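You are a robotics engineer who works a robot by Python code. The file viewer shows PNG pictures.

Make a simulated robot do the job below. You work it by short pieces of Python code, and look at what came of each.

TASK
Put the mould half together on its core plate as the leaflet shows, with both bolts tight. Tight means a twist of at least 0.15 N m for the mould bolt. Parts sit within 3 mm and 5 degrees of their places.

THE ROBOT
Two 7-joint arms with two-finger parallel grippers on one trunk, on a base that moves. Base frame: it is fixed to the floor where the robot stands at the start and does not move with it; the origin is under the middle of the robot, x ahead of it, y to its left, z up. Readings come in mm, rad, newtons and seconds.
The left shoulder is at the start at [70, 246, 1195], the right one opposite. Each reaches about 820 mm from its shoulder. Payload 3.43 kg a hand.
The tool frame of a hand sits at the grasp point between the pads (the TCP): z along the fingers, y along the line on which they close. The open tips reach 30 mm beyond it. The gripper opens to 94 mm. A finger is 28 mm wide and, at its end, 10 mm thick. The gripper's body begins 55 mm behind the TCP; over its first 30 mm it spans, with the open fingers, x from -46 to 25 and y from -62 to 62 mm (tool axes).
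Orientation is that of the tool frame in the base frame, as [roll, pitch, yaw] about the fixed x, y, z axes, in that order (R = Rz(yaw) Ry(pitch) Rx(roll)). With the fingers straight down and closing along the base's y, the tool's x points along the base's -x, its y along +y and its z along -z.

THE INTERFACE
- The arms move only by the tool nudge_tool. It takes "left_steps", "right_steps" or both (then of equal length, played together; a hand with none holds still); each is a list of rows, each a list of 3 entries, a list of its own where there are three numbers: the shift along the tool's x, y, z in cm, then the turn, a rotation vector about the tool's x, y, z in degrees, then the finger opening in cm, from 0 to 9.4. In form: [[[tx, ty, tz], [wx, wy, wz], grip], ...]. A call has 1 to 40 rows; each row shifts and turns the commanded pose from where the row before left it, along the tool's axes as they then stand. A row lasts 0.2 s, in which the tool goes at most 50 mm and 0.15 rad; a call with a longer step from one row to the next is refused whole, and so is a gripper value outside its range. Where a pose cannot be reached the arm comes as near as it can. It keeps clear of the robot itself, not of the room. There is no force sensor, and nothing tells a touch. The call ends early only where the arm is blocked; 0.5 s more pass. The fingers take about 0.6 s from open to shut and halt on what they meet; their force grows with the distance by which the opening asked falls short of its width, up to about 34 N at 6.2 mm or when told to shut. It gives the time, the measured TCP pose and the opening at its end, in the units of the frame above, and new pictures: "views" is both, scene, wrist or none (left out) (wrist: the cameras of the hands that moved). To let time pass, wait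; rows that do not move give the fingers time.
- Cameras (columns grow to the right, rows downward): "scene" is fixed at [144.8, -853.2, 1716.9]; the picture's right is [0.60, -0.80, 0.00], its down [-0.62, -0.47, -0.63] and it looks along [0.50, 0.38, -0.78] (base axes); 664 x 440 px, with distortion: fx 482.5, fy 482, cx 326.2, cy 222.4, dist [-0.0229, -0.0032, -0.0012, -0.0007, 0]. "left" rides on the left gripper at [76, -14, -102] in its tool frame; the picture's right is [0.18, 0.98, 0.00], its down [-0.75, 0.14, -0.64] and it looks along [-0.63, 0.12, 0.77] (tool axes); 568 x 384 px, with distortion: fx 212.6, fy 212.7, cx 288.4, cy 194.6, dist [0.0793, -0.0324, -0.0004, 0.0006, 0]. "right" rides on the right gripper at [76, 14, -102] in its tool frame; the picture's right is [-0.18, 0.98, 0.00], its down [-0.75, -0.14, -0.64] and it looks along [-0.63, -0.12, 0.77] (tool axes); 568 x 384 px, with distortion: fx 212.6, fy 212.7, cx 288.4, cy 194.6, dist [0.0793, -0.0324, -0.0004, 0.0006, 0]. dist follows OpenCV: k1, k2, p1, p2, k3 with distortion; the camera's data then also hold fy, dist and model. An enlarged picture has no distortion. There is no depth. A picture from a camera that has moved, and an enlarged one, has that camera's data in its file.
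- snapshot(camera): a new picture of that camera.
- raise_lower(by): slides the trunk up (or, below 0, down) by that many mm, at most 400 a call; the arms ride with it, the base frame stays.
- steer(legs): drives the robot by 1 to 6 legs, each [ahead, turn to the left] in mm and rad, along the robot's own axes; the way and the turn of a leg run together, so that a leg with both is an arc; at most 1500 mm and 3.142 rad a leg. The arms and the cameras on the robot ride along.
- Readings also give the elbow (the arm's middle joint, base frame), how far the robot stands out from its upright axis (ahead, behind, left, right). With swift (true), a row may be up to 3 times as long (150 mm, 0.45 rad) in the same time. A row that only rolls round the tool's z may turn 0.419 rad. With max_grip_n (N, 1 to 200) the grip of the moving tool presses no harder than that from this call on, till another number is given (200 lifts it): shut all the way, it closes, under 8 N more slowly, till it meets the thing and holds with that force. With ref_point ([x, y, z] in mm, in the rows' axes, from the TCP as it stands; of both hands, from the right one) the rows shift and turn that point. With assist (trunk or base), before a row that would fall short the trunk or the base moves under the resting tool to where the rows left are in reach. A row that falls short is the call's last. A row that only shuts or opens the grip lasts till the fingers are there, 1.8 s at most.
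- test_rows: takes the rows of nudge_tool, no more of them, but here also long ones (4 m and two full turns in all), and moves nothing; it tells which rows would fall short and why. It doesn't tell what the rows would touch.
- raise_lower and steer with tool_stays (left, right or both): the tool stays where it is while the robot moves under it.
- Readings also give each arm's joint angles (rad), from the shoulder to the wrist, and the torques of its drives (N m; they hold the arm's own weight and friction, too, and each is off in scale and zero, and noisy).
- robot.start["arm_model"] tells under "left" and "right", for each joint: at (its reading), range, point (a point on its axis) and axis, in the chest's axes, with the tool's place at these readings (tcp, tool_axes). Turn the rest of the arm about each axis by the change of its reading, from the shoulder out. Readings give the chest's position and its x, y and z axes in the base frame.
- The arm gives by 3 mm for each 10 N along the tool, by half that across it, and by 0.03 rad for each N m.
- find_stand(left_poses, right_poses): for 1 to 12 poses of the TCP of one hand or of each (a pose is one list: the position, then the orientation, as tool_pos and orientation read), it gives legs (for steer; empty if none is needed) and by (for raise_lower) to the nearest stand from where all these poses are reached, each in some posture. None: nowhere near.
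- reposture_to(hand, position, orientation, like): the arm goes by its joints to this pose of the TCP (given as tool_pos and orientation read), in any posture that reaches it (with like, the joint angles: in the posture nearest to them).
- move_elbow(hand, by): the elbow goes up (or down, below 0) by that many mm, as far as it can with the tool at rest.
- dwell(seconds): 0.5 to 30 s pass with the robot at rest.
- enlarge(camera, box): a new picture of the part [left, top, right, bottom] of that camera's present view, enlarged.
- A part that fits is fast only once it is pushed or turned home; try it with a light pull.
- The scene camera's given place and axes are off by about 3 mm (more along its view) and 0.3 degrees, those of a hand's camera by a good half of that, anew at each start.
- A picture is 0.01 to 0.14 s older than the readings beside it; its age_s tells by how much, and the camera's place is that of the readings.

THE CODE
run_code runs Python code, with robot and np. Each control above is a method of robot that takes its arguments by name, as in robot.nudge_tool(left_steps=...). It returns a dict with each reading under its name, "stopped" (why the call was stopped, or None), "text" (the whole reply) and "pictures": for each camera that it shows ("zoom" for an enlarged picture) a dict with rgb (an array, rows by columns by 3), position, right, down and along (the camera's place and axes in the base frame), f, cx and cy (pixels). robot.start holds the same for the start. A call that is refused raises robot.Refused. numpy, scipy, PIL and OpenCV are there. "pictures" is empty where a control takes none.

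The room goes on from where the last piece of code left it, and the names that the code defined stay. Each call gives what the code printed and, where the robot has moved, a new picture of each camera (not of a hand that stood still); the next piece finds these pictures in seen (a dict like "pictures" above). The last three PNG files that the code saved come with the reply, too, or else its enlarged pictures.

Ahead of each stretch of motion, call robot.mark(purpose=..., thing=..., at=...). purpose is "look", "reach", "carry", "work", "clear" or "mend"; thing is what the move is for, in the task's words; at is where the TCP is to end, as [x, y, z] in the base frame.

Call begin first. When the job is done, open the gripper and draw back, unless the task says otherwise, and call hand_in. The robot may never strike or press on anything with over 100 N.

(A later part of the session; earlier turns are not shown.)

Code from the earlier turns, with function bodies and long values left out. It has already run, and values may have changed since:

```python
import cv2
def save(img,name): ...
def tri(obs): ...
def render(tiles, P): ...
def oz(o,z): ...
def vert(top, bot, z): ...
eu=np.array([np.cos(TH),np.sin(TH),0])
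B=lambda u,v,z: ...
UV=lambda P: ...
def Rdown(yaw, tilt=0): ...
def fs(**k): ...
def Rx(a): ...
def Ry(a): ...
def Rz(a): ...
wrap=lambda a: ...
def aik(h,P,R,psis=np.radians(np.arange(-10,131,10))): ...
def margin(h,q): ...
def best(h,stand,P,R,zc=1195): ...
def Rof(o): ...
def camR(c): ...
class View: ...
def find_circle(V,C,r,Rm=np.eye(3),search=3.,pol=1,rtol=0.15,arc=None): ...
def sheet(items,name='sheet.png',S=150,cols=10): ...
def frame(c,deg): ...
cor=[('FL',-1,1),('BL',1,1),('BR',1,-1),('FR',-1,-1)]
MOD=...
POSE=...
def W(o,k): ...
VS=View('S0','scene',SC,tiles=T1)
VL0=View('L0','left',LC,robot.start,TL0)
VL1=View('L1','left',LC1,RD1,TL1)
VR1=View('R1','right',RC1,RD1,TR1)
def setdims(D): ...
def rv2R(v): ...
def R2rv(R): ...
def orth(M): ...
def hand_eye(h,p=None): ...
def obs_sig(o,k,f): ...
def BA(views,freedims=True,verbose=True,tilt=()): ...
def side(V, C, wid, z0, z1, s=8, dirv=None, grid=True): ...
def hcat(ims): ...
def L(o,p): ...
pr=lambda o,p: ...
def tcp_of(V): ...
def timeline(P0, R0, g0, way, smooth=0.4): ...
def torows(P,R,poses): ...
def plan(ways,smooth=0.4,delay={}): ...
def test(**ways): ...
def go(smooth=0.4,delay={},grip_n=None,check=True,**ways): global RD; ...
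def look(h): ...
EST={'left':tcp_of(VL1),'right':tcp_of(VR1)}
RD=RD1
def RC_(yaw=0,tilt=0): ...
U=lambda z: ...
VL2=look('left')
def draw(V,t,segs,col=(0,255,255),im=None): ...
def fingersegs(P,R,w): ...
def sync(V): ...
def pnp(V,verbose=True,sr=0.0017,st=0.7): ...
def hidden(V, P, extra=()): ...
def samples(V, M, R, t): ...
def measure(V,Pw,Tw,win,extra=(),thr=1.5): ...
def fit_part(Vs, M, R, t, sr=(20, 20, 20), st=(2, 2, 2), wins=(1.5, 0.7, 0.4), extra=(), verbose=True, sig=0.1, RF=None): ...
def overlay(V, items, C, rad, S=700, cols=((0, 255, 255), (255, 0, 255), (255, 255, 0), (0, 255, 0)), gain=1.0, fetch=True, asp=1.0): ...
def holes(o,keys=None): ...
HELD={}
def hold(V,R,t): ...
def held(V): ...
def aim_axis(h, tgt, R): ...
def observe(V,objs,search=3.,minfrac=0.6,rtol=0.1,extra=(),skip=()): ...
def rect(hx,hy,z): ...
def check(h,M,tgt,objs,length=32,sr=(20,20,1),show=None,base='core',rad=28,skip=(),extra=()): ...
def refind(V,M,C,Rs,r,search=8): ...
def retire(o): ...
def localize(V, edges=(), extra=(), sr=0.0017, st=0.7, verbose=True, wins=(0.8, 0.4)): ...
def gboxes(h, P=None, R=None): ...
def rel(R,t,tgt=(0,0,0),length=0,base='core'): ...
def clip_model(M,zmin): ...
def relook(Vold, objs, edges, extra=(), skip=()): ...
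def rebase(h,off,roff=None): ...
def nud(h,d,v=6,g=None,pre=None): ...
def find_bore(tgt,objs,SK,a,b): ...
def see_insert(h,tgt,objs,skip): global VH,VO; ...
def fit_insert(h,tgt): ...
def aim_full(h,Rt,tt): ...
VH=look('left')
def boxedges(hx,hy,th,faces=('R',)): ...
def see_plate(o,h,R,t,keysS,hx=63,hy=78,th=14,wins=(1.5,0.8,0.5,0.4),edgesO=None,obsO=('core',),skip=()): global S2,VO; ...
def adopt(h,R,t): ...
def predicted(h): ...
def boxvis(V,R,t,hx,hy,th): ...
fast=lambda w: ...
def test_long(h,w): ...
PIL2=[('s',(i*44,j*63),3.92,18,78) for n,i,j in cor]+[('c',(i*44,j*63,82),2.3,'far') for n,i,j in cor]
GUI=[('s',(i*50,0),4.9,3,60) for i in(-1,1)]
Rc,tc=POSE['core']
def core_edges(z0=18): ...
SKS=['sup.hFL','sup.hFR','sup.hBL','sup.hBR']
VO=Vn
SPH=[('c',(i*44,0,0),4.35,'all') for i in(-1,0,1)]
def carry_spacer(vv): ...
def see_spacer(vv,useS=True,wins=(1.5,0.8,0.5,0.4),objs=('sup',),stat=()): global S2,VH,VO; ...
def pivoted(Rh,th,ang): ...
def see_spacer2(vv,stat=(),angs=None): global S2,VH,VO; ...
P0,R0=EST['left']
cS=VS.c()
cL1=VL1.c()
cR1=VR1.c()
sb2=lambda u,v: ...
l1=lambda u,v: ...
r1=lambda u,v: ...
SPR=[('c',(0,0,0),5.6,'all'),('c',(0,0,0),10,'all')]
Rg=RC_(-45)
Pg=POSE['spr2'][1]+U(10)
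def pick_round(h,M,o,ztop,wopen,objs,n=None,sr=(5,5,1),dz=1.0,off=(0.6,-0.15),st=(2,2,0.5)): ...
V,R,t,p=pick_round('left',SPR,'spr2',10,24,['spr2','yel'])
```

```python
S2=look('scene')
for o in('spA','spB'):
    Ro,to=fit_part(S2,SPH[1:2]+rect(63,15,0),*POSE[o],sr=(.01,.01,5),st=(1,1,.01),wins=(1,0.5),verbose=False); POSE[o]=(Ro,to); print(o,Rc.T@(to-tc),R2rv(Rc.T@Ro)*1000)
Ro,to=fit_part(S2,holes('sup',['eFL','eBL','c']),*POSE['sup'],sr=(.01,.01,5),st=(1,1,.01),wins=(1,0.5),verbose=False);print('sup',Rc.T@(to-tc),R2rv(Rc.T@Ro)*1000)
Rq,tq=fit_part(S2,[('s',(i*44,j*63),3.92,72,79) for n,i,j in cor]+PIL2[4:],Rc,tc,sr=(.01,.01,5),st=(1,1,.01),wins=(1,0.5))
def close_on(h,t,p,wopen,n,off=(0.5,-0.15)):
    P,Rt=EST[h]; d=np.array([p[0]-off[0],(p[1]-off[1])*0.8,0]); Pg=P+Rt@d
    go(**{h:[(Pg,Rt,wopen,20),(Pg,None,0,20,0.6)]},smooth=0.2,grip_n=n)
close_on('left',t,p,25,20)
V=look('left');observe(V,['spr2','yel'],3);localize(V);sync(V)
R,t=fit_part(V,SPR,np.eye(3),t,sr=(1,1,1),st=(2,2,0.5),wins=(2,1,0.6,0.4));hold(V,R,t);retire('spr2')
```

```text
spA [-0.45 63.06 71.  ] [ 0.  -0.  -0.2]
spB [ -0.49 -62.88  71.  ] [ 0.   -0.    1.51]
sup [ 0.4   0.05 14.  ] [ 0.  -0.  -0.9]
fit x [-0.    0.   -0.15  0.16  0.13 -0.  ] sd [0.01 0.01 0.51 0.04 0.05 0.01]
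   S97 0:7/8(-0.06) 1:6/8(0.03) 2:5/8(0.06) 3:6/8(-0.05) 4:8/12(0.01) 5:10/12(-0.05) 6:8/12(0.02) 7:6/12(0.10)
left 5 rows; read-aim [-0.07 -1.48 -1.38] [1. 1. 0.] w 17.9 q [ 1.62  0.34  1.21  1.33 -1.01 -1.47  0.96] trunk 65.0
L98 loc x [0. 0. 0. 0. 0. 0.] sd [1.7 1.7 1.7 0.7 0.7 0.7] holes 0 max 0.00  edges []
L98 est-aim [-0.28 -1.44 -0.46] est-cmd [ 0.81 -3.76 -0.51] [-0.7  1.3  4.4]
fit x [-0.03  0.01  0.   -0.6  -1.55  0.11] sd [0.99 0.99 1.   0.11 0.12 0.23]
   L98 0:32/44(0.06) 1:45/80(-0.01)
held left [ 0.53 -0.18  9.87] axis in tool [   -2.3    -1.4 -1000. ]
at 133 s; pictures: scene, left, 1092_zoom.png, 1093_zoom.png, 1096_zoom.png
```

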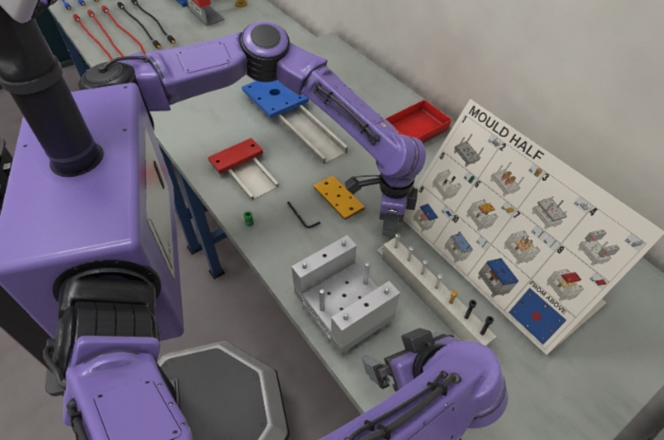

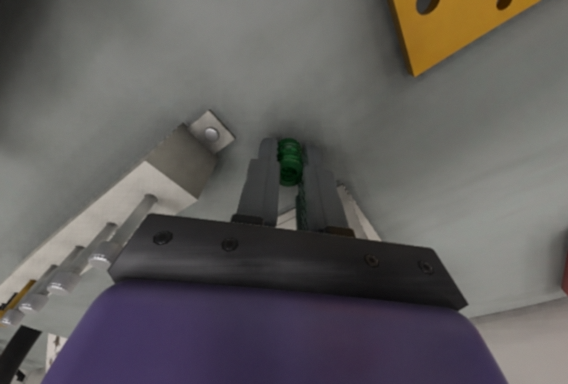

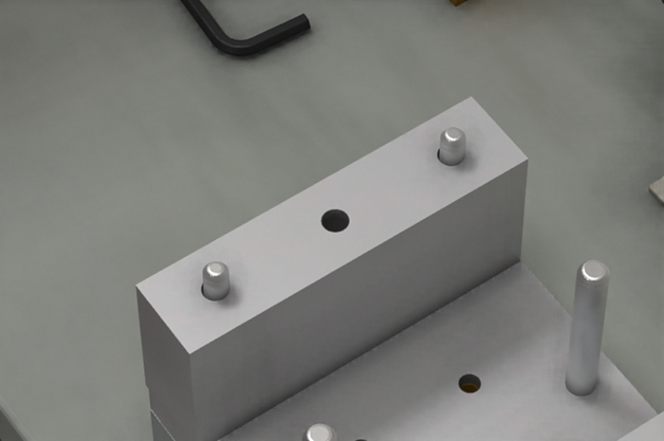

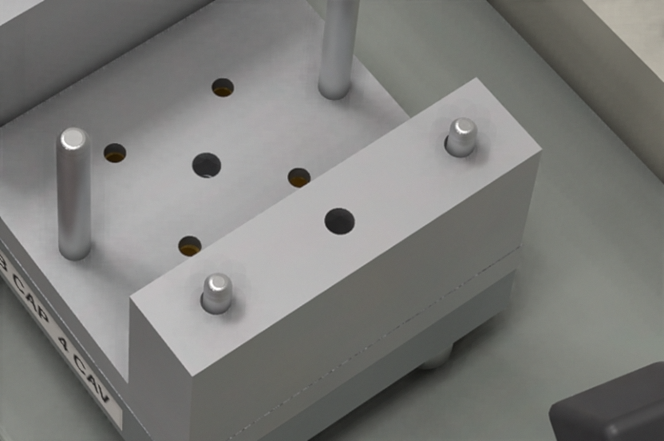

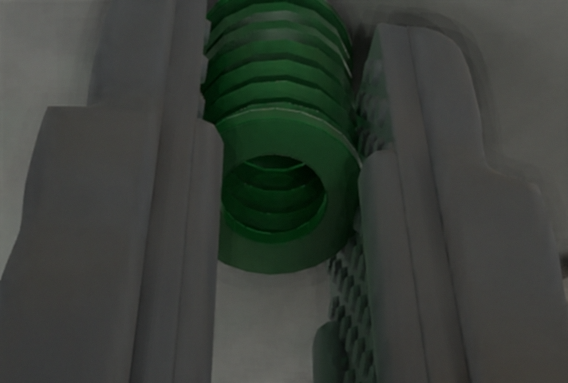

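```python
for o in('spA','spB'): MOD[o]={'M':((0,0,0),4.33)}
def stack_boxes(): return [(*POSE[o],(-63,-15,-57),(63,15,-0.05)) for o in('spA','spB')]
def stack_edges():
    Rc,tc=POSE['core']
    return [(rect(63,15,0),*POSE['spA'],0.1),(rect(63,15,0),*POSE['spB'],0.1),([('s',(i*44,j*63),3.92,72.5,79) for n,i,j in cor],Rc,tc,0.1),([('s',(i*50,0),4.9,45,60) for i in(-1,1)],*POSE['sup'],0.1)]
SKB=SKS+['sup.bL','sup.bR']
def loc_stack(h,extra=(),objs=('sup','spA','spB')):
    V=look(h);ex=stack_boxes()+list(extra);observe(V,list(objs),3,skip=SKB,extra=ex);localize(V,stack_edges(),ex,wins=(1.2,0.6,0.4));return V
def see_spring(u):
    global VH,VO
    VH=loc_stack('left');sync(VH)
    R,t=held(VH);R,t=fit_part(VH,SPR,R,t,sr=(1,1,1),st=(1,1,0.3),wins=(1.2,0.6,0.4));hold(VH,R,t)
    VO=relook(VO,['spA','spB'],stack_edges(),gboxes('left')+stack_boxes())
    a,b=rel(R,t,(u,0,0),32,base='sup');print('torques',RD['left_joint torques'])
    M=SPR+[('c',(0,0,-32),10,'near'),('s',(0,0),10,-30,-2)]; G=[('c',(u,0,64),3.2,'all'),('s',(u,0),4.9,45,61)]
    save(hcat([overlay(V,[(M,R,t),(G,*POSE['sup'])],t-U(25),32,550,gain=1.3) for V in(VH,VO)]),'a.png')
    return a,b
rebase('left',(2.4,-1.9,-0.3),(2,0,0))
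P0,R0=EST['left']
P,R=aim_axis('left',L('sup',(50,0,64+5+32)),RC_(-45))
robot.mark(purpose='carry',thing='spring',at=list(map(float,P-U(69))))
go(left=[(P0+U(60),R0,0,130),(P0+U(150)-25*eu,R,0,200),(P+U(22),R,0,200),(P,R,0,40)])
a,b=see_spring(50)
```

```text
left 14 rows; read-aim [-1.58  0.76  0.32] [0. 0. 4.] w 17.9 q [ 1.91  0.05  1.31  1.46 -0.71 -1.64  1.4 ] trunk 65.0
L99 loc x [ 1.3  3.5  1.8  0.5 -0.7  1.1] sd [0.8  0.86 0.65 0.17 0.17 0.12] holes 7 max 0.19 ('sup', 'eFL') edges ['44/58', '89/89', '14/22', '17/25']
L99 est-aim [-1.09  0.37  1.61] est-cmd [ 1.31 -1.81  1.2 ] [ 6.3 -2.   4.2]
fit x [-0.02  0.03  0.   -0.02  0.    0.08] sd [0.99 0.99 1.   0.1  0.11 0.21]
   L99 0:35/44(0.09) 1:45/80(-0.02)
held left [ 0.53 -0.19  9.8 ] axis in tool [   -2.3    -1.4 -1000. ]
R100 loc x [-0.5  0.5 -0.1 -0.2  0.3  0.8] sd [0.35 0.4  0.41 0.14 0.17 0.12] holes 1 max 0.02 ('spB', 'M') edges ['92/106', '103/106', '27/31', '27/40']
top [ -1.17   0.04 102.69] bottom [-1.15  0.19 70.69] lean mrad [-0.4 -4.7]
torques [19.64, 2.27, 6.24, -4.61, 0.06, -0.05, -0.32]
at 136 s; pictures: scene, left, a.png
```

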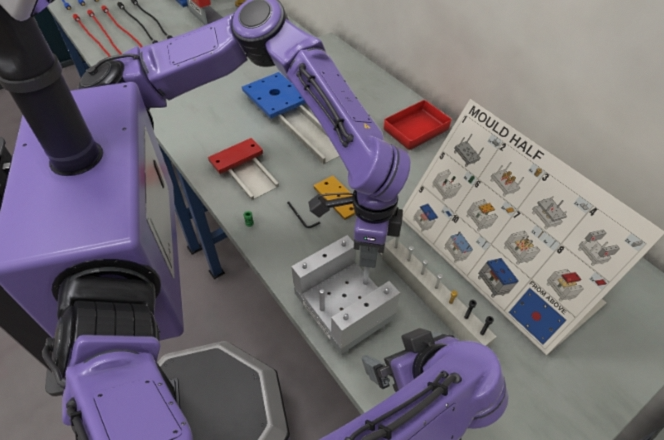

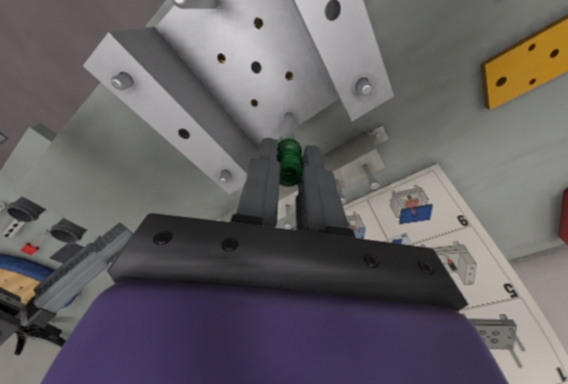

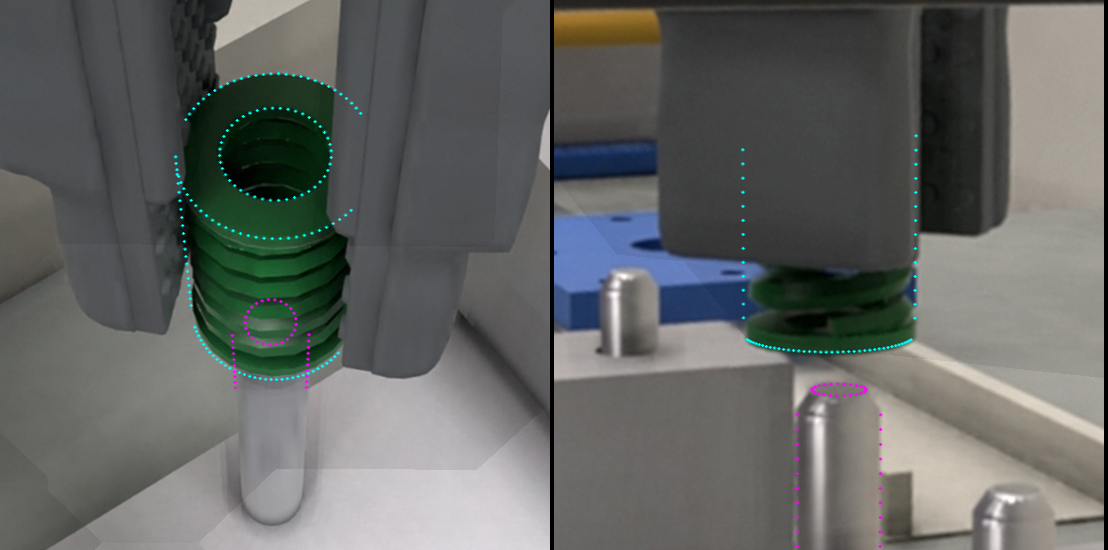

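```python
def thread_spring(u,a,b):
    nud('left',[-0.6*b[0],-0.6*b[1],58.5-b[2]],12,0,pre=[-0.6*b[0],-0.6*b[1],-3])
    a,b=see_spring(u)
    assert b[2]<60 and np.hypot(*b[:2])<1.3 and abs(HELD['left'][1][2]-HZ)<1
    P0,R0=EST['left']; d=Rc@np.array([-0.5*a[0],-0.5*a[1],-b[2]+0.2])
    go(left=[(P0+d+U(5),R0,0,60),(P0+d,R0,0,20)])
    return see_spring(u)
HZ=HELD['left'][1][2]
a,b=thread_spring(50,a,b)
```

```text
left 7 rows; read-aim [ 0.7  -0.17 -0.8 ] [-4.  2.  0.] w 17.9 q [ 1.9   0.04  1.29  1.46 -0.73 -1.62  1.39] trunk 65.0
L101 loc x [1.7 2.9 2.6 0.6 0.3 1. ] sd [0.87 1.   0.67 0.2  0.17 0.11] holes 7 max 0.22 ('sup', 'eFR') edges ['24/57', '90/90', '17/24', '20/22']
L101 est-aim [ 0.83 -0.24  0.4 ] est-cmd [ 2.16 -1.97  1.61] [ 6.2 -0.5  4.4]
fit x [0.03 0.01 0.   0.01 0.03 0.03] sd [0.99 0.99 1.   0.1  0.11 0.2 ]
   L101 0:36/44(0.08) 1:46/80(-0.02)
held left [ 0.56 -0.17  9.77] axis in tool [   -2.3    -1.4 -1000. ]
R102 loc x [-0.1  0.1 -0.1  0.  -0.   0. ] sd [0.36 0.41 0.41 0.15 0.18 0.13] holes 2 max 0.06 ('spA', 'M') edges ['74/89', '104/105', '22/27', '25/40']
top [ 0.37 -0.01 90.93] bottom [ 0.35  0.12 58.93] lean mrad [ 0.9 -4.1]
torques [20.46, 1.84, 6.86, -5.92, 0.0, -0.1, -0.21]
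left 8 rows; read-aim [-1.06 -1.1  -0.57] [-4.  1. -0.] w 17.9 q [ 1.8   0.02  1.23  1.46 -0.86 -1.51  1.37] trunk 65.0
L103 loc x [1.  1.  1.7 0.5 0.4 0.4] sd [0.93 1.13 0.67 0.16 0.13 0.11] holes 7 max 0.36 ('spB', 'M') edges ['55/56', '0/37', '14/15', '28/29']
L103 est-aim [-0.84 -0.15  0.19] est-cmd [ 1.35 -1.76  1.8 ] [ 3.9 -0.8  3.9]
fit x [-0.03  0.02  0.   -0.08  0.    0.01] sd [0.99 0.99 1.   0.1  0.11 0.23]
   L103 0:27/44(0.04) 1:35/80(-0.01)
held left [ 0.59 -0.24  9.75] axis in tool [   -2.3    -1.4 -1000. ]
R104 loc x [-0.  -0.  -0.1  0.1  0.   0.1] sd [0.36 0.42 0.42 0.15 0.18 0.13] holes 2 max 0.03 ('spA', 'M') edges ['70/79', '101/106', '23/27', '11/20']
top [-0.63 -0.46 32.4 ] bottom [-0.63 -0.4   0.4 ] lean mrad [-0. -2.]
torques [18.75, 0.93, 6.37, -4.6, 0.08, 0.08, -0.17]
at 139 s; pictures: scene, left, a.png
```

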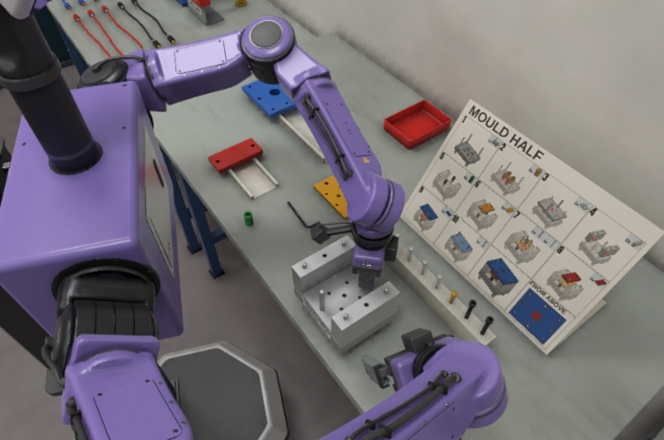

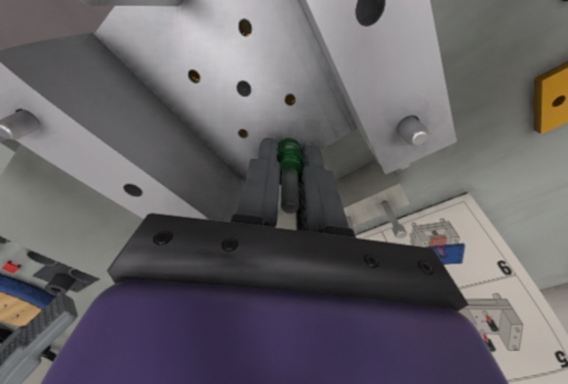

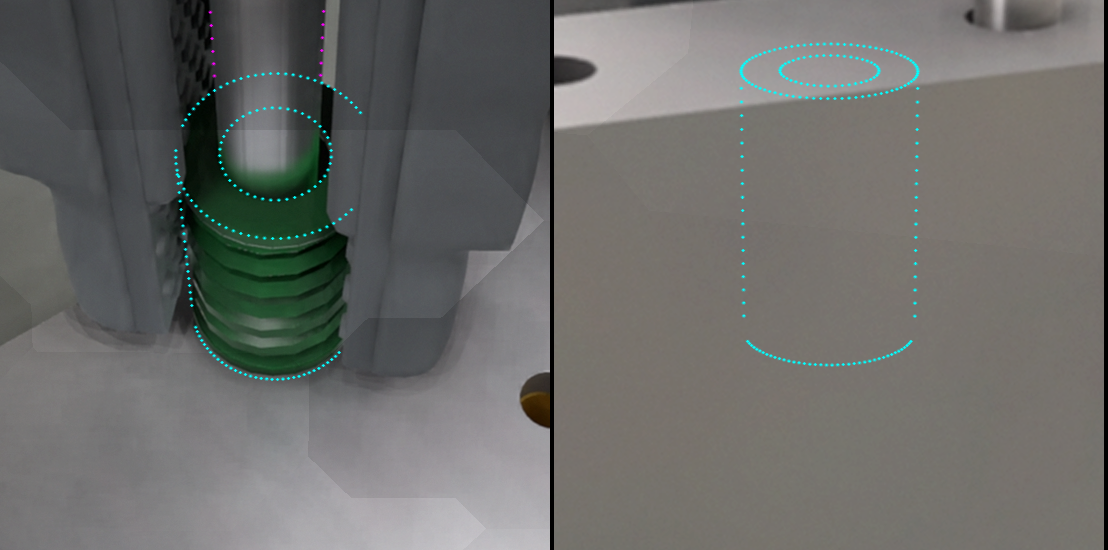

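```python
VKEEP=[VH,VO]
rebase('left',(2.0,-1.7,0.8),(3,0,2))
P0,R0=EST['left']
robot.mark(purpose='clear',thing='spring',at=list(map(float,P0+U(85))))
go(left=[(P0,R0,28,20,0.3)],smooth=0.2)
Rg=RC_(-45,-15); Pg=POSE['spr1'][1]-U(10)-20*Rg[:,2]
robot.mark(purpose='reach',thing='spring',at=list(map(float,Pg)))
go(left=[(P0+U(15),R0,28,70),(P0+U(95),R0,32,180),(B(720,-260,1050),Rg,36,220),(Pg+U(75),Rg,36,200),(Pg+U(12),None,36,120),(Pg,None,36,60)])
V,R,t,p=pick_round('left',SPR,'spr1',10,24,['spr1'])
save(overlay(V,[(SPR,R,t)],t-U(10),30,500),'b.png')
```

```text
left 3 rows; read-aim [-0.76  0.29 -1.17] [ 0. -2.  2.] w 28.3 q [ 1.79  0.02  1.23  1.46 -0.86 -1.51  1.37] trunk 65.0
left 17 rows; read-aim [ 0.01  0.83 -2.52] [-5.  1. -3.] w 35.5 q [ 1.78  0.9   0.95  2.42 -1.14 -1.55  1.48] trunk 65.0
L105 loc x [-0.5  0.3  0.   0.6 -0.3  0.2] sd [1.62 1.62 1.7  0.3  0.3  0.67] holes 1 max 0.03 ('spr1', 'h') edges []
L105 est-aim [ 0.91  0.05 -1.34] est-cmd [ 2.27 -1.42  0.41] [-1.4 -0.5  0.3]
fit x [-0.08 -0.08  0.    0.23 -0.23  0.44] sd [1.   1.   1.   0.07 0.07 0.23]
   L105 0:33/44(-0.03) 1:59/80(0.04)
part in tool [ 3.14 -0.73  8.62]
at 144 s; pictures: scene, left, b.png
```

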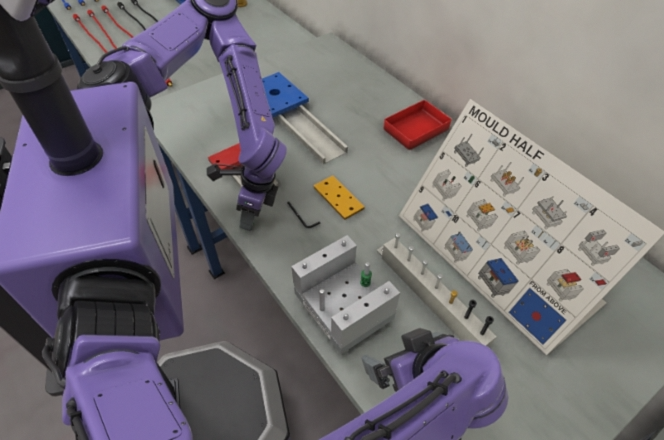

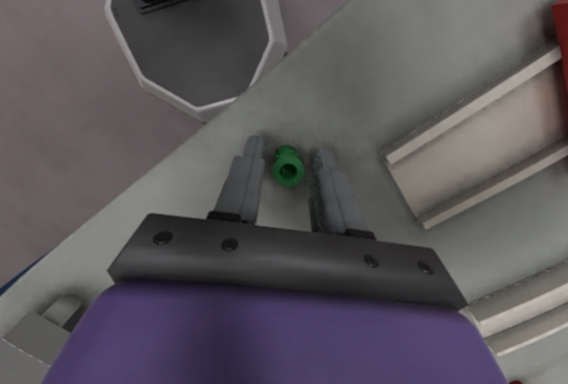

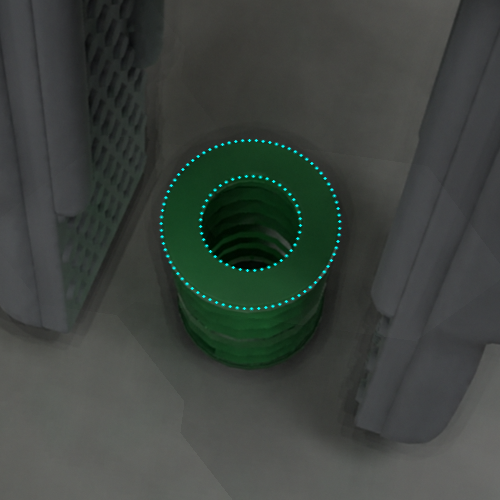

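```python
P,Rt=EST['left'];Pg=P+Rt@np.array([0.3,-0.45,-1.5])
go(left=[(Pg,Rt,25,20),(Pg,None,0,20,0.6)],smooth=0.2,grip_n=20)
V=look('left');observe(V,['spr1'],3);localize(V);sync(V)
R,t=fit_part(V,SPR,np.eye(3),t,sr=(1,1,1),st=(2,2,0.5),wins=(2,1,0.6,0.4));hold(V,R,t);retire('spr1')
assert 16<RD['left_width']<21
rebase('left',(2.0,-1.8,0.8),(3,0,2))
P0,R0=EST['left']
P,R=aim_axis('left',L('sup',(-50,0,64+5+32)),RC_(-45,-15))
robot.mark(purpose='carry',thing='spring',at=list(map(float,P-U(69))))
go(left=[(P0+U(40),R0,0,130),(B(665,-250,P[2]+22),R,0,200),(P+U(22),R,0,200),(P,R,0,40)])
a,b=see_spring(-50)
```

```text
left 5 rows; read-aim [ 1.56  0.27 -1.2 ] [-2. -1.  0.] w 18.2 q [ 1.79  0.9   0.95  2.42 -1.13 -1.55  1.48] trunk 65.0
L106 loc x [-0.4 -0.6 -0.1 -0.3 -0.8  0.1] sd [1.62 1.62 1.7  0.3  0.3  0.67] holes 1 max 0.04 ('spr1', 'h') edges []
L106 est-aim [ 0.59 -1.11 -0.63] est-cmd [ 2.87 -2.52 -0.22] [-2.2 -0.5  0.3]
fit x [-0.12 -0.1   0.   -0.34  0.23  0.76] sd [1.   1.   1.   0.08 0.07 0.26]
   L106 0:23/44(-0.13) 1:54/80(0.07)
held left [ 4.76 -0.51  9.19] axis in tool [ 254.2   -1.9 -967.1]
left 16 rows; read-aim [ 0.31  1.33 -0.98] [ 0. -0. -1.] w 18.2 q [ 1.93 -0.12  1.3   1.42 -0.39 -1.77  1.52] trunk 65.0
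L107 loc x [ 0.4 -0.4 -0.1 -0.4  0.3  0.4] sd [1.38 1.09 0.61 0.19 0.27 0.17] holes 1 max 0.02 ('spA', 'M') edges ['110/110', '23/23', '17/20', '7/13']
L107 est-aim [-0.35  1.3   0.25] est-cmd [ 2.24 -1.12  0.18] [ 3.1 -1.1  0.6]
fit x [-0.03 -0.06  0.    0.02  0.02  0.13] sd [1.   1.   1.   0.07 0.06 0.23]
   L107 0:26/44(0.02) 1:55/80(0.01)
held left [ 4.8  -0.48  9.07] axis in tool [ 254.3   -2.  -967.1]
R108 loc x [-0.1  0.2 -0.1 -0.2 -0.1 -0.1] sd [0.34 0.4  0.42 0.14 0.18 0.12] holes 2 max 0.03 ('spB', 'M') edges ['85/101', '106/106', '16/26', '29/40']
top [ -0.72   1.17 101.37] bottom [-0.68  1.18 69.37] lean mrad [-1.  -0.4]
torques [17.78, 2.87, 6.54, -5.0, 0.21, 0.08, -0.23]
at 150 s; pictures: scene, left, a.png
```

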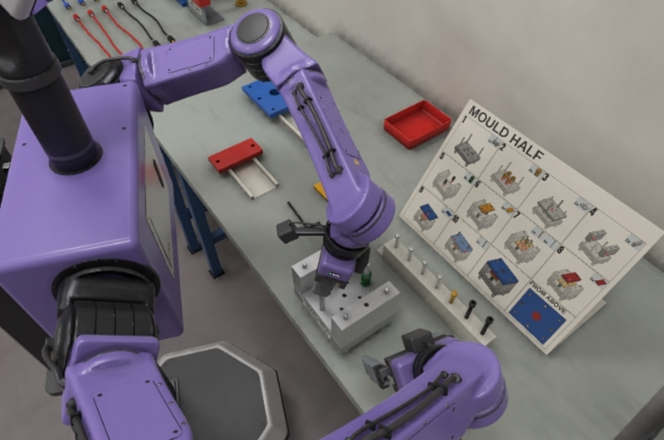

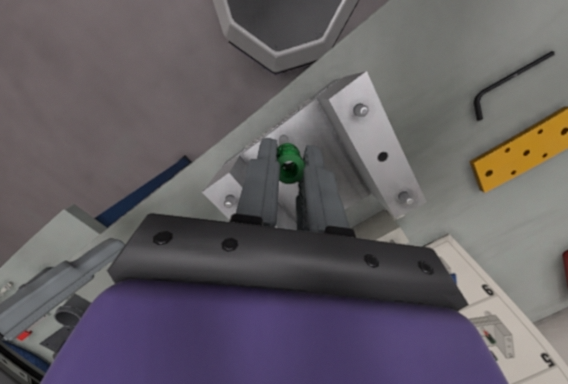

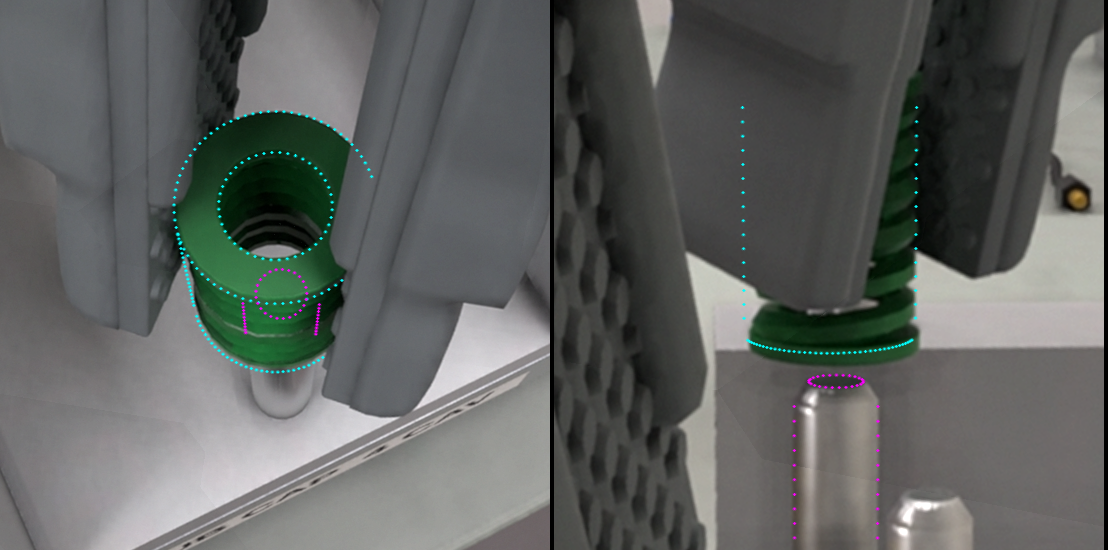

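```python
R,t=held(VH); d=(t-VH.t);d/=np.linalg.norm(d); t=t+1.45*d; hold(VH,R,t); a,b=rel(R,t,(-50,0,0),32,base='sup')
HZ=HELD['left'][1][2]
a,b=thread_spring(-50,a,b)
```

```text
held left [ 4.02 -0.33 10.29] axis in tool [ 254.3   -2.  -967.1]
top [ -0.29   0.96 100.  ] bottom [-0.26  0.97 68.  ] lean mrad [-1.  -0.4]
left 5 rows; read-aim [-0.11 -1.07 -0.43] [ 1.  0. -3.] w 18.2 q [ 1.92 -0.13  1.29  1.42 -0.41 -1.76  1.51] trunk 65.0
L109 loc x [ 0.   0.6 -1.3  0.4  0.4  0.7] sd [1.38 1.16 0.67 0.18 0.26 0.19] holes 1 max 0.02 ('spA', 'M') edges ['110/110', '21/21', '16/20', '7/11']
L109 est-aim [ 0.06 -0.32  0.33] est-cmd [ 2.31 -1.41  0.51] [ 4.1 -0.8 -0. ]
fit x [ 0.08  0.06  0.    0.21 -0.15 -0.23] sd [1.   1.   1.   0.07 0.06 0.22]
   L109 0:37/44(0.13) 1:52/80(-0.07)
held left [ 3.74 -0.21 10.45] axis in tool [ 254.2   -1.9 -967.2]
R110 loc x [-0.  -0.  -0.1  0.1  0.  -0. ] sd [0.34 0.41 0.43 0.14 0.18 0.12] holes 2 max 0.03 ('spB', 'M') edges ['64/68', '102/107', '17/23', '29/40']
top [ 0.27  0.03 90.6 ] bottom [ 0.28  0.07 58.6 ] lean mrad [-0.4 -1.4]
torques [18.15, 2.19, 6.16, -5.76, 0.19, 0.02, -0.22]
left 8 rows; read-aim [-0.44  0.32  0.94] [-1.  2. -2.] w 18.2 q [ 1.8  -0.15  1.23  1.41 -0.54 -1.66  1.48] trunk 65.0
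L111 loc x [ 0.   2.2  0.2  0.8  0.1 -0.4] sd [1.33 1.15 1.07 0.15 0.18 0.17] holes 2 max 0.19 ('sup', 'eFR') edges ['86/86', '0/0', '11/11', '14/20']
L111 est-aim [ 0.46 -0.18  0.81] est-cmd [ 2.81 -1.34  1.31] [ 4.9 -1.4 -0.3]
fit x [ 0.05  0.05  0.    0.09  0.02 -0.08] sd [1.   1.   1.   0.07 0.06 0.23]
   L111 0:28/44(0.04) 1:44/80(-0.03)
held left [ 3.7  -0.12 10.53] axis in tool [ 254.1   -1.9 -967.2]
R112 loc x [ 0.1  0.  -0.1  0.   0.1  0. ] sd [0.36 0.42 0.46 0.14 0.19 0.13] holes 1 max 0.02 ('spB', 'M') edges ['43/46', '97/104', '15/23', '19/20']
top [ 0.71  0.05 32.93] bottom [0.73 0.12 0.93] lean mrad [-0.6 -2.3]
torques [18.09, 1.07, 6.55, -4.87, 0.15, -0.03, -0.24]
at 153 s; pictures: scene, left, a.png
```

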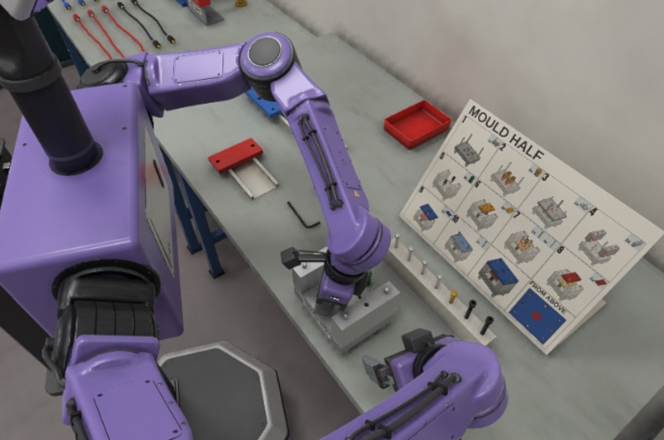

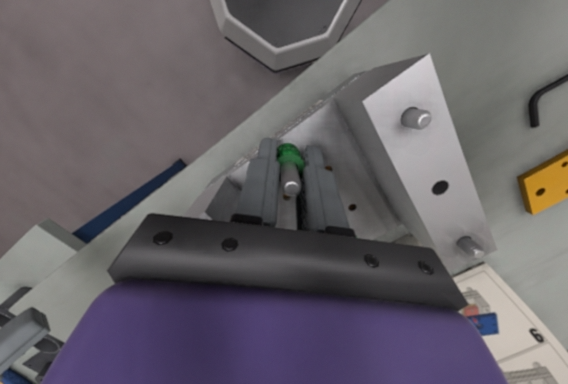

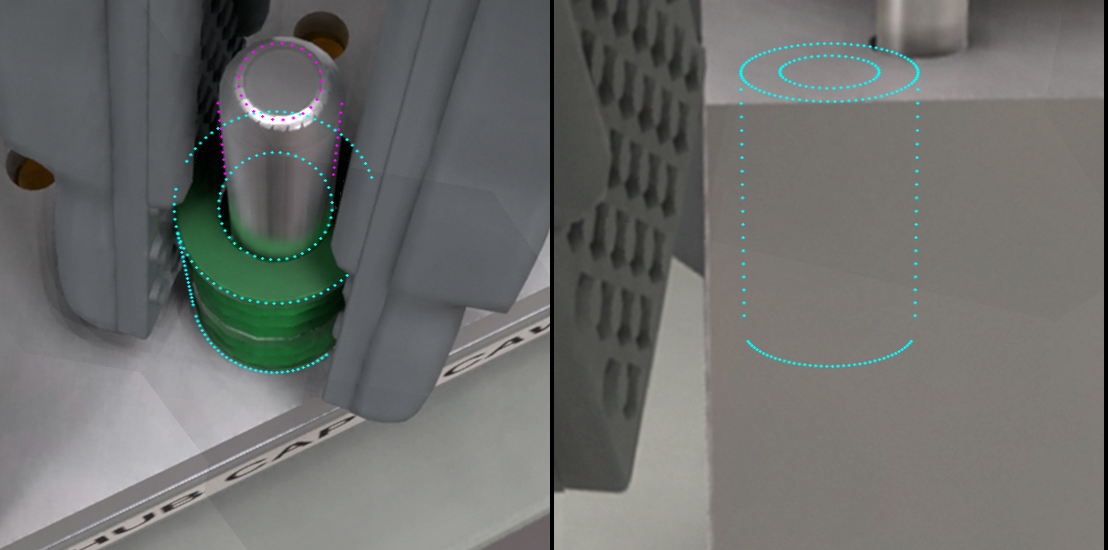

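```python
def planeview(V,O,ex,ey,x0,x1,y0,y1,s=8):
    X,Y=np.meshgrid(np.arange(x0,x1,1/s),np.arange(y0,y1,1/s)); P=O+X[...,None]*ex+Y[...,None]*ey
    base=render([V.c()],P); im=render([V.c(t) for t in V.tiles],P); k=im.sum(2)==0; im[k]=base[k]; im=im.copy()
    for x in range(int(np.ceil(x0/10))*10,int(x1),10): im[::5,int((x-x0)*s)]=(255,255,0); cv2.putText(im,str(x),(int((x-x0)*s)+2,12),0,0.4,(255,255,0),1)
    for y in range(int(np.ceil(y0/10))*10,int(y1),10): im[int((y-y0)*s),::5]=(255,255,0); cv2.putText(im,str(y),(2,int((y-y0)*s)-2),0,0.4,(255,255,0),1)
    return im
P,Rt=tcp_of(VL2)
for s in(-1,1): 
    for z in(0,20): pass
save(np.clip(planeview(VL2,P+Rt[:,0]*12.5,Rt[:,1],Rt[:,2],-55,55,-25,36,12)*1.4,0,255),'a.png')
Ro,to=POSE['yel']
for hy,th in((28,8),(28.5,9)):
    fit_part([VS,VL1],{V.name:boxvis(V,Ro,to,63,hy,th) for V in(VS,VL1)},Ro,to,sr=(.01,.01,.01),st=(.01,.01,.01),wins=(1,))
Ro,to=POSE['red']
fit_part([VS,VL0],{V.name:boxvis(V,Ro,to,63,28.5,14) for V in(VS,VL0)},Ro,to,sr=(.01,.01,.01),st=(.01,.01,.01),wins=(1.2,))
Ro,to=POSE['yel']
save(overlay(VL1,[(boxvis(VL1,Ro,to,63,28.5,9),Ro,to)],to,80,1000,asp=0.7),'b.png')
```

```text
fit x [ 0. -0.  0.  0. -0. -0.] sd [0.01 0.01 0.01 0.01 0.01 0.01]
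   S0 0:0/40(0.96) 1:28/28(-0.05) 2:0/40(0.74) 3:28/28(-0.18) 4:0/28(0.34) 5:1/40(1.12) 6:0/6(-0.60) 7:0/6(-0.64) 8:0/6(0.58)
   L1 0:0/40(1.02) 1:28/28(-0.05) 2:0/40(0.96) 3:28/28(-0.11) 4:1/28(0.26) 5:35/40(0.06) 6:1/6(-0.10) 7:0/6(0.06) 8:0/6(0.64)
fit x [ 0. -0.  0. -0. -0. -0.] sd [0.01 0.01 0.01 0.01 0.01 0.01]
   S0 0:0/40(0.51) 1:28/28(-0.04) 2:0/40(0.31) 3:27/28(-0.14) 4:11/28(-0.21) 5:15/40(0.23) 6:4/6(-0.18) 7:1/6(-0.26) 8:1/6(0.22)
   L1 0:0/40(0.50) 1:28/28(-0.04) 2:0/40(0.48) 3:28/28(-0.11) 4:28/28(-0.08) 5:0/40(0.37) 6:1/6(-0.33) 7:1/6(-0.30) 8:0/6(0.30)
fit x [ 0.  0.  0.  0. -0. -0.] sd [0.01 0.01 0.01 0.01 0.01 0.01]
   S0 0:0/40(0.37) 1:28/28(-0.08) 2:3/40(0.23) 3:26/28(-0.07) 4:23/28(0.16) 5:10/40(0.26) 6:0/7(0.27) 7:7/7(-0.00) 8:7/7(0.06)
   L0 0:0/40(0.55) 1:28/28(-0.12) 2:0/40(0.41) 3:20/28(-0.01) 4:5/28(0.23) 5:1/40(0.36) 6:0/7(0.41) 7:0/7(-0.30) 8:0/7(0.38)
at 153 s; pictures: a.png, b.png
```

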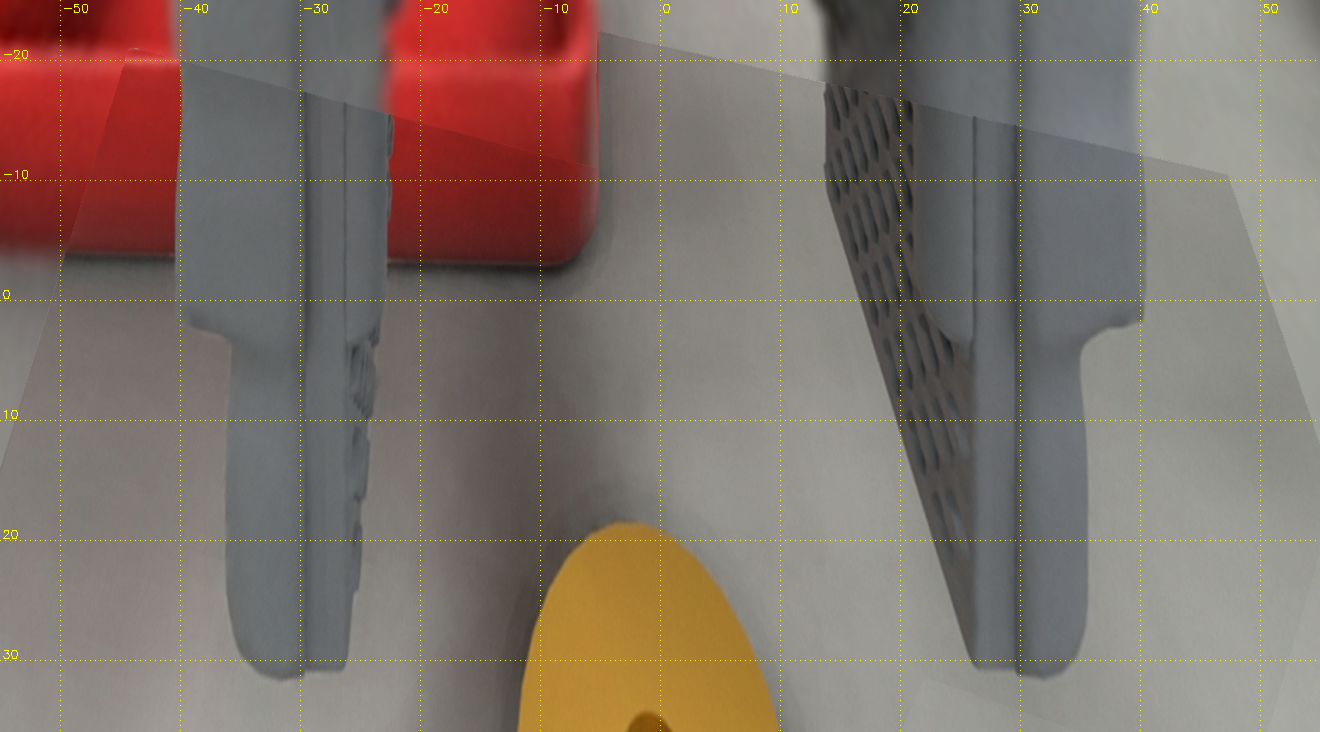

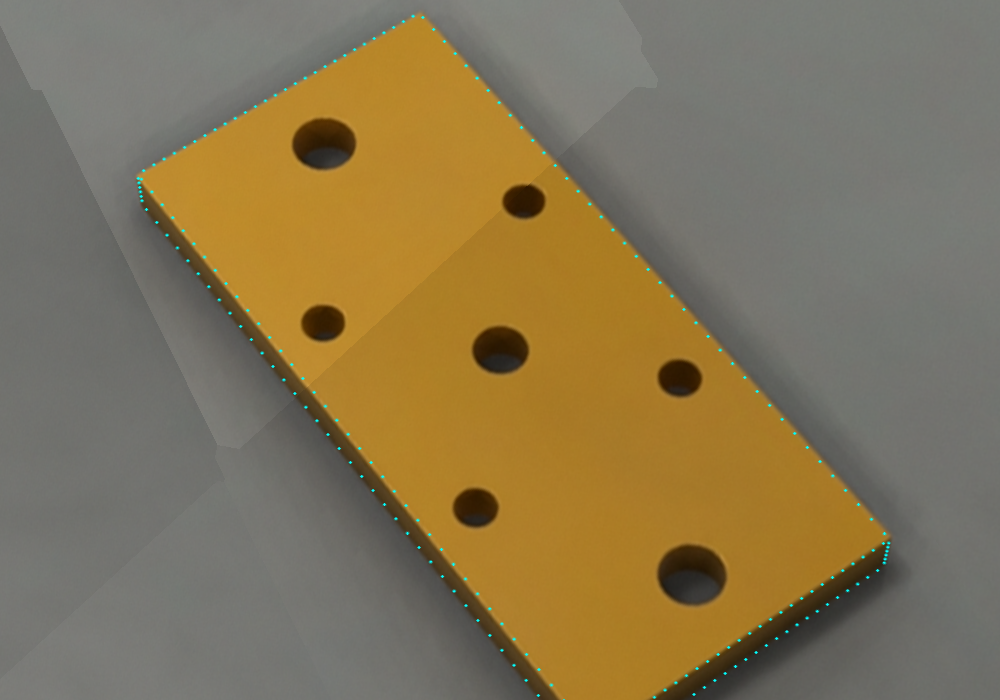

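```python
src=open('lib4.py').read().replace("((w,w+11,-55,30),(w,w+19,-55,11))","((w-0.6,w+10.5,-55,31),(w-3.2,w+15,-55,3))"); open('lib4.py','w').write(src); exec(src)
def gboxes(h,P=None,R=None):
    if P is None: P,R=EST[h]
    w=RD[h+'_width']/2+0.3; b=[(R,P,(-46,-62,-200),(27,62,-54))]
    for a,c,z0,z1 in((w,w+11,-55,31.2),(w-3,w+15.5,-55,3.5)): b+=[(R,P,(-14.5,a,z0),(14.5,c,z1)),(R,P,(-14.5,-c,z0),(14.5,-a,z1))]
    return b
VKEEP+=[VH]
rebase('left',(2.3,-1.5,0.3),(3,0,1))
P0,R0=EST['left']
robot.mark(purpose='clear',thing='spring',at=list(map(float,P0+U(85))))
go(left=[(P0,R0,28,20,0.3)],smooth=0.2)
Rg=POSE['yel'][0]@Rdown(0); Pg=POSE['yel'][1]+U(25.5)
robot.mark(purpose='reach',thing='retainer plate',at=list(map(float,Pg)))
go(left=[(P0+U(15),R0,28,70),(P0+U(95),R0,36,180),(B(800,-230,1030),RC_(-75,-3),72,220),(Pg+U(55),Rg,72,200),(Pg+U(12),None,72,120),(Pg,None,72,50)])
V=look('left');it=observe(V,['yel'],3);localize(V);sync(V)
P,Rt=EST['left'];print('part in tool',Rt.T@(POSE['yel'][1]-P),'rot',R2rv(Rt.T@Rg)*1000)
sheet(it,'b.png')
```

```text
left 3 rows; read-aim [ 0.12 -1.04  1.55] [ 2. -2. -3.] w 28.1 q [ 1.81 -0.15  1.23  1.4  -0.54 -1.66  1.48] trunk 65.0
left 17 rows; read-aim [ 0.36 -0.8  -0.36] [-3. -2.  2.] w 72.3 q [ 1.46  0.88  1.38  1.84 -1.26 -1.57  0.25] trunk 65.0
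L113 loc x [-0.9  1.3 -0.2  1.1 -0.3  0.6] sd [1.44 1.35 1.15 0.22 0.17 0.24] holes 7 max 0.05 ('yel', 'gF') edges []
L113 est-aim [ 1.16 -1.52 -0.46] est-cmd [ 3.29 -2.51  0.38] [-0.3 -1.6  5. ]
part in tool [ 1.17 -1.63 25.04] rot [2.5  2.64 4.01]
at 158 s; pictures: scene, left, b.png
```

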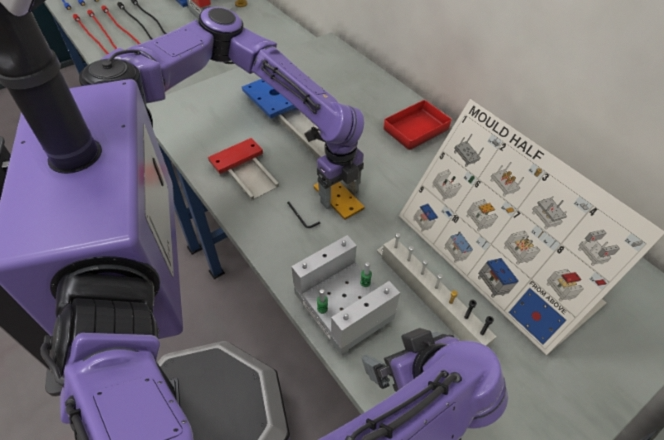

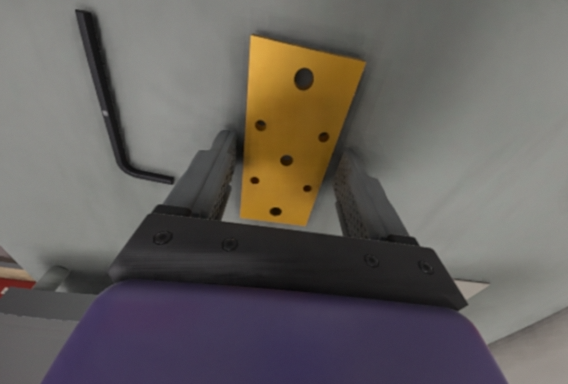

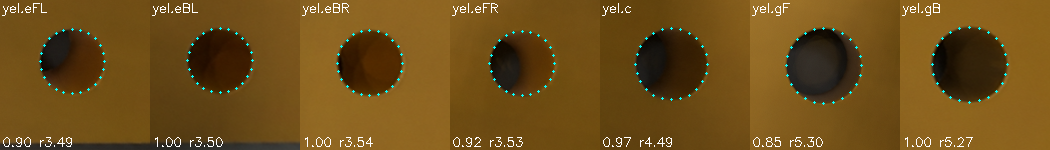

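```python
Pg=P+Rt@np.array([0.5,-1.2,1.2])
go(left=[(Pg,Rg,62,20),(Pg,None,0,20,0.6)],smooth=0.2,grip_n=200)
V=look('left');observe(V,['yel'],3);localize(V);sync(V)
YM=holes('yel')+rect(63,29,0)
R,t=fit_part(V,YM,*POSE['yel'],sr=(10,10,10),st=(2,2,2),wins=(1.5,0.8,0.5,0.4));hold(V,R,t);retire('yel')
assert 54<RD['left_width']<60
def see_flat(o,th,hx=63,hy=29,base='sup',keys=None,wins=(2,1.2,0.6,0.4),stat=(),objs=('sup','spA','spB'),useO=True):
    global VH,VO
    R,t=predicted('left'); box=[(R,t,(-hx,-hy,-th),(hx,hy,0))]+list(stat)
    VH=loc_stack('left',box,objs);sync(VH)
    R,t=held(VH); M=holes(o,keys)+boxvis(VH,R,t,hx,hy,th)
    R,t=fit_part(VH,M,R,t,sr=(20,20,20),st=(2,2,2),wins=wins,extra=stack_boxes());hold(VH,R,t)
    Rb,tb=POSE[base];print('own view ',Rb.T@(t-tb),R2rv(Rb.T@R)*1000)
    box=[(R,t,(-hx,-hy,-th),(hx,hy,0))]+list(stat)
    VO=relook(VO,['spA','spB'],stack_edges(),gboxes('left')+stack_boxes()+box)
    Ms={VH.name:M,VO.name:holes(o,keys)+boxvis(VO,R,t,hx,hy,th)}
    if useO: R,t=fit_part([VH,VO],Ms,R,t,sr=(5,5,5),st=(1,1,1),wins=(0.8,0.5,0.4),extra=gboxes('left')+stack_boxes(),verbose=False)
    print('two views',Rb.T@(t-tb),R2rv(Rb.T@R)*1000,'torques',RD['left_joint torques']);adopt('left',R,t)
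    save(hcat([overlay(V,[(Ms[V.name],R,t),(GUI,*POSE['sup'])],t-U(5),80,750,fetch=False,asp=0.9) for V in(VH,VO)]),'a.png')
    return R,t
rebase('left',(2.2,-1.9,0.4),(3,0,1))
P0,R0=EST['left'];Rs,ts=POSE['sup']
P,R=aim_full('left',Rs,L('sup',(0,0,64+6+8)))
robot.mark(purpose='carry',thing='retainer plate',at=list(map(float,P-U(38))))
Rm=rv2R(0.5*R2rv(R@R0.T))@R0
go(left=[(P0+U(25),R0,0,90),(B(830,-200,P[2]+20),Rm,0,200),(P+U(25),R,0,200),(P,R,0,40)],smooth=0.6)
R,t=see_flat('yel',8)
```

```text
left 5 rows; read-aim [-1.22  0.09  0.2 ] [-3. -2. -6.] w 57.2 q [ 1.46  0.88  1.38  1.84 -1.26 -1.57  0.24] trunk 65.0
L114 loc x [ 0.2  4.1 -4.7  0.8  0.4 -0.1] sd [1.44 1.38 1.17 0.22 0.17 0.24] holes 7 max 0.21 ('yel', 'gF') edges []
L114 est-aim [-0.34 -0.41  0.97] est-cmd [ 2.94 -2.93  1.34] [-3.2 -2.6  4.8]
fit x [-3.86 -1.04 -3.59  0.08  0.07 -0.15] sd [1.88 1.   0.39 0.02 0.02 0.05]
   L114 0:26/27(0.07) 1:27/27(0.04) 2:27/27(0.06) 3:25/27(0.05) 4:35/35(0.07) 5:39/41(0.11) 6:36/41(0.06) 7:20/40(-0.03) 8:0/29(0.00) 9:31/40(-0.01) 10:29/29(-0.01)
held left [ 1.08 -0.15 24.95] axis in tool [   -1.4     5.8 -1000. ]
left 20 rows; read-aim [-0.44  0.9   0.14] [-2.  3. -3.] w 57.2 q [ 1.99 -0.    1.25  1.57 -0.69 -1.53  2.25] trunk 65.0
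L115 loc x [ 0.2  0.2 -0.8  0.2 -0.7  0.2] sd [1.33 1.04 0.69 0.2  0.22 0.11] holes 2 max 0.03 ('spB', 'M') edges ['62/62', '75/75', '13/15', '0/0']
L115 est-aim [-0.83 -0.82  1.02] est-cmd [ 1.56 -3.38  0.85] [ 0.8  3.5 -0.1]
fit x [-2.27 -0.08 -0.31  0.04 -0.01  0.01] sd [1.89 1.05 0.41 0.02 0.02 0.05]
   L115 0:26/27(0.08) 1:27/27(0.01) 2:26/27(0.03) 3:27/27(0.09) 4:35/35(0.09) 5:32/41(0.13) 6:35/41(0.06) 7:20/40(-0.04) 8:0/29(0.00) 9:31/40(-0.05) 10:29/29(-0.00) 11:29/29(-0.13) 12:6/6(-0.09) 13:5/6(0.03)
held left [ 1.04 -0.16 24.94] axis in tool [   -1.3     8.  -1000. ]
own view  [-0.55 -1.13 79.03] [-5.53  2.57 -1.41]
R116 loc x [ 0.1 -0.  -0.1  0.1 -0.1 -0.1] sd [0.45 0.43 0.45 0.15 0.2  0.13] holes 1 max 0.02 ('spB', 'M') edges ['0/15', '99/99', '12/16', '28/40']
two views [-0.6  -1.14 78.99] [-1.56  3.56 -0.97] torques [18.89, 2.72, 6.84, -5.61, 0.02, -0.01, -0.24]
est-cmd [ 1.51 -3.47  0.82] [4.8 3.2 0.3]
at 163 s; pictures: scene, left, a.png
```

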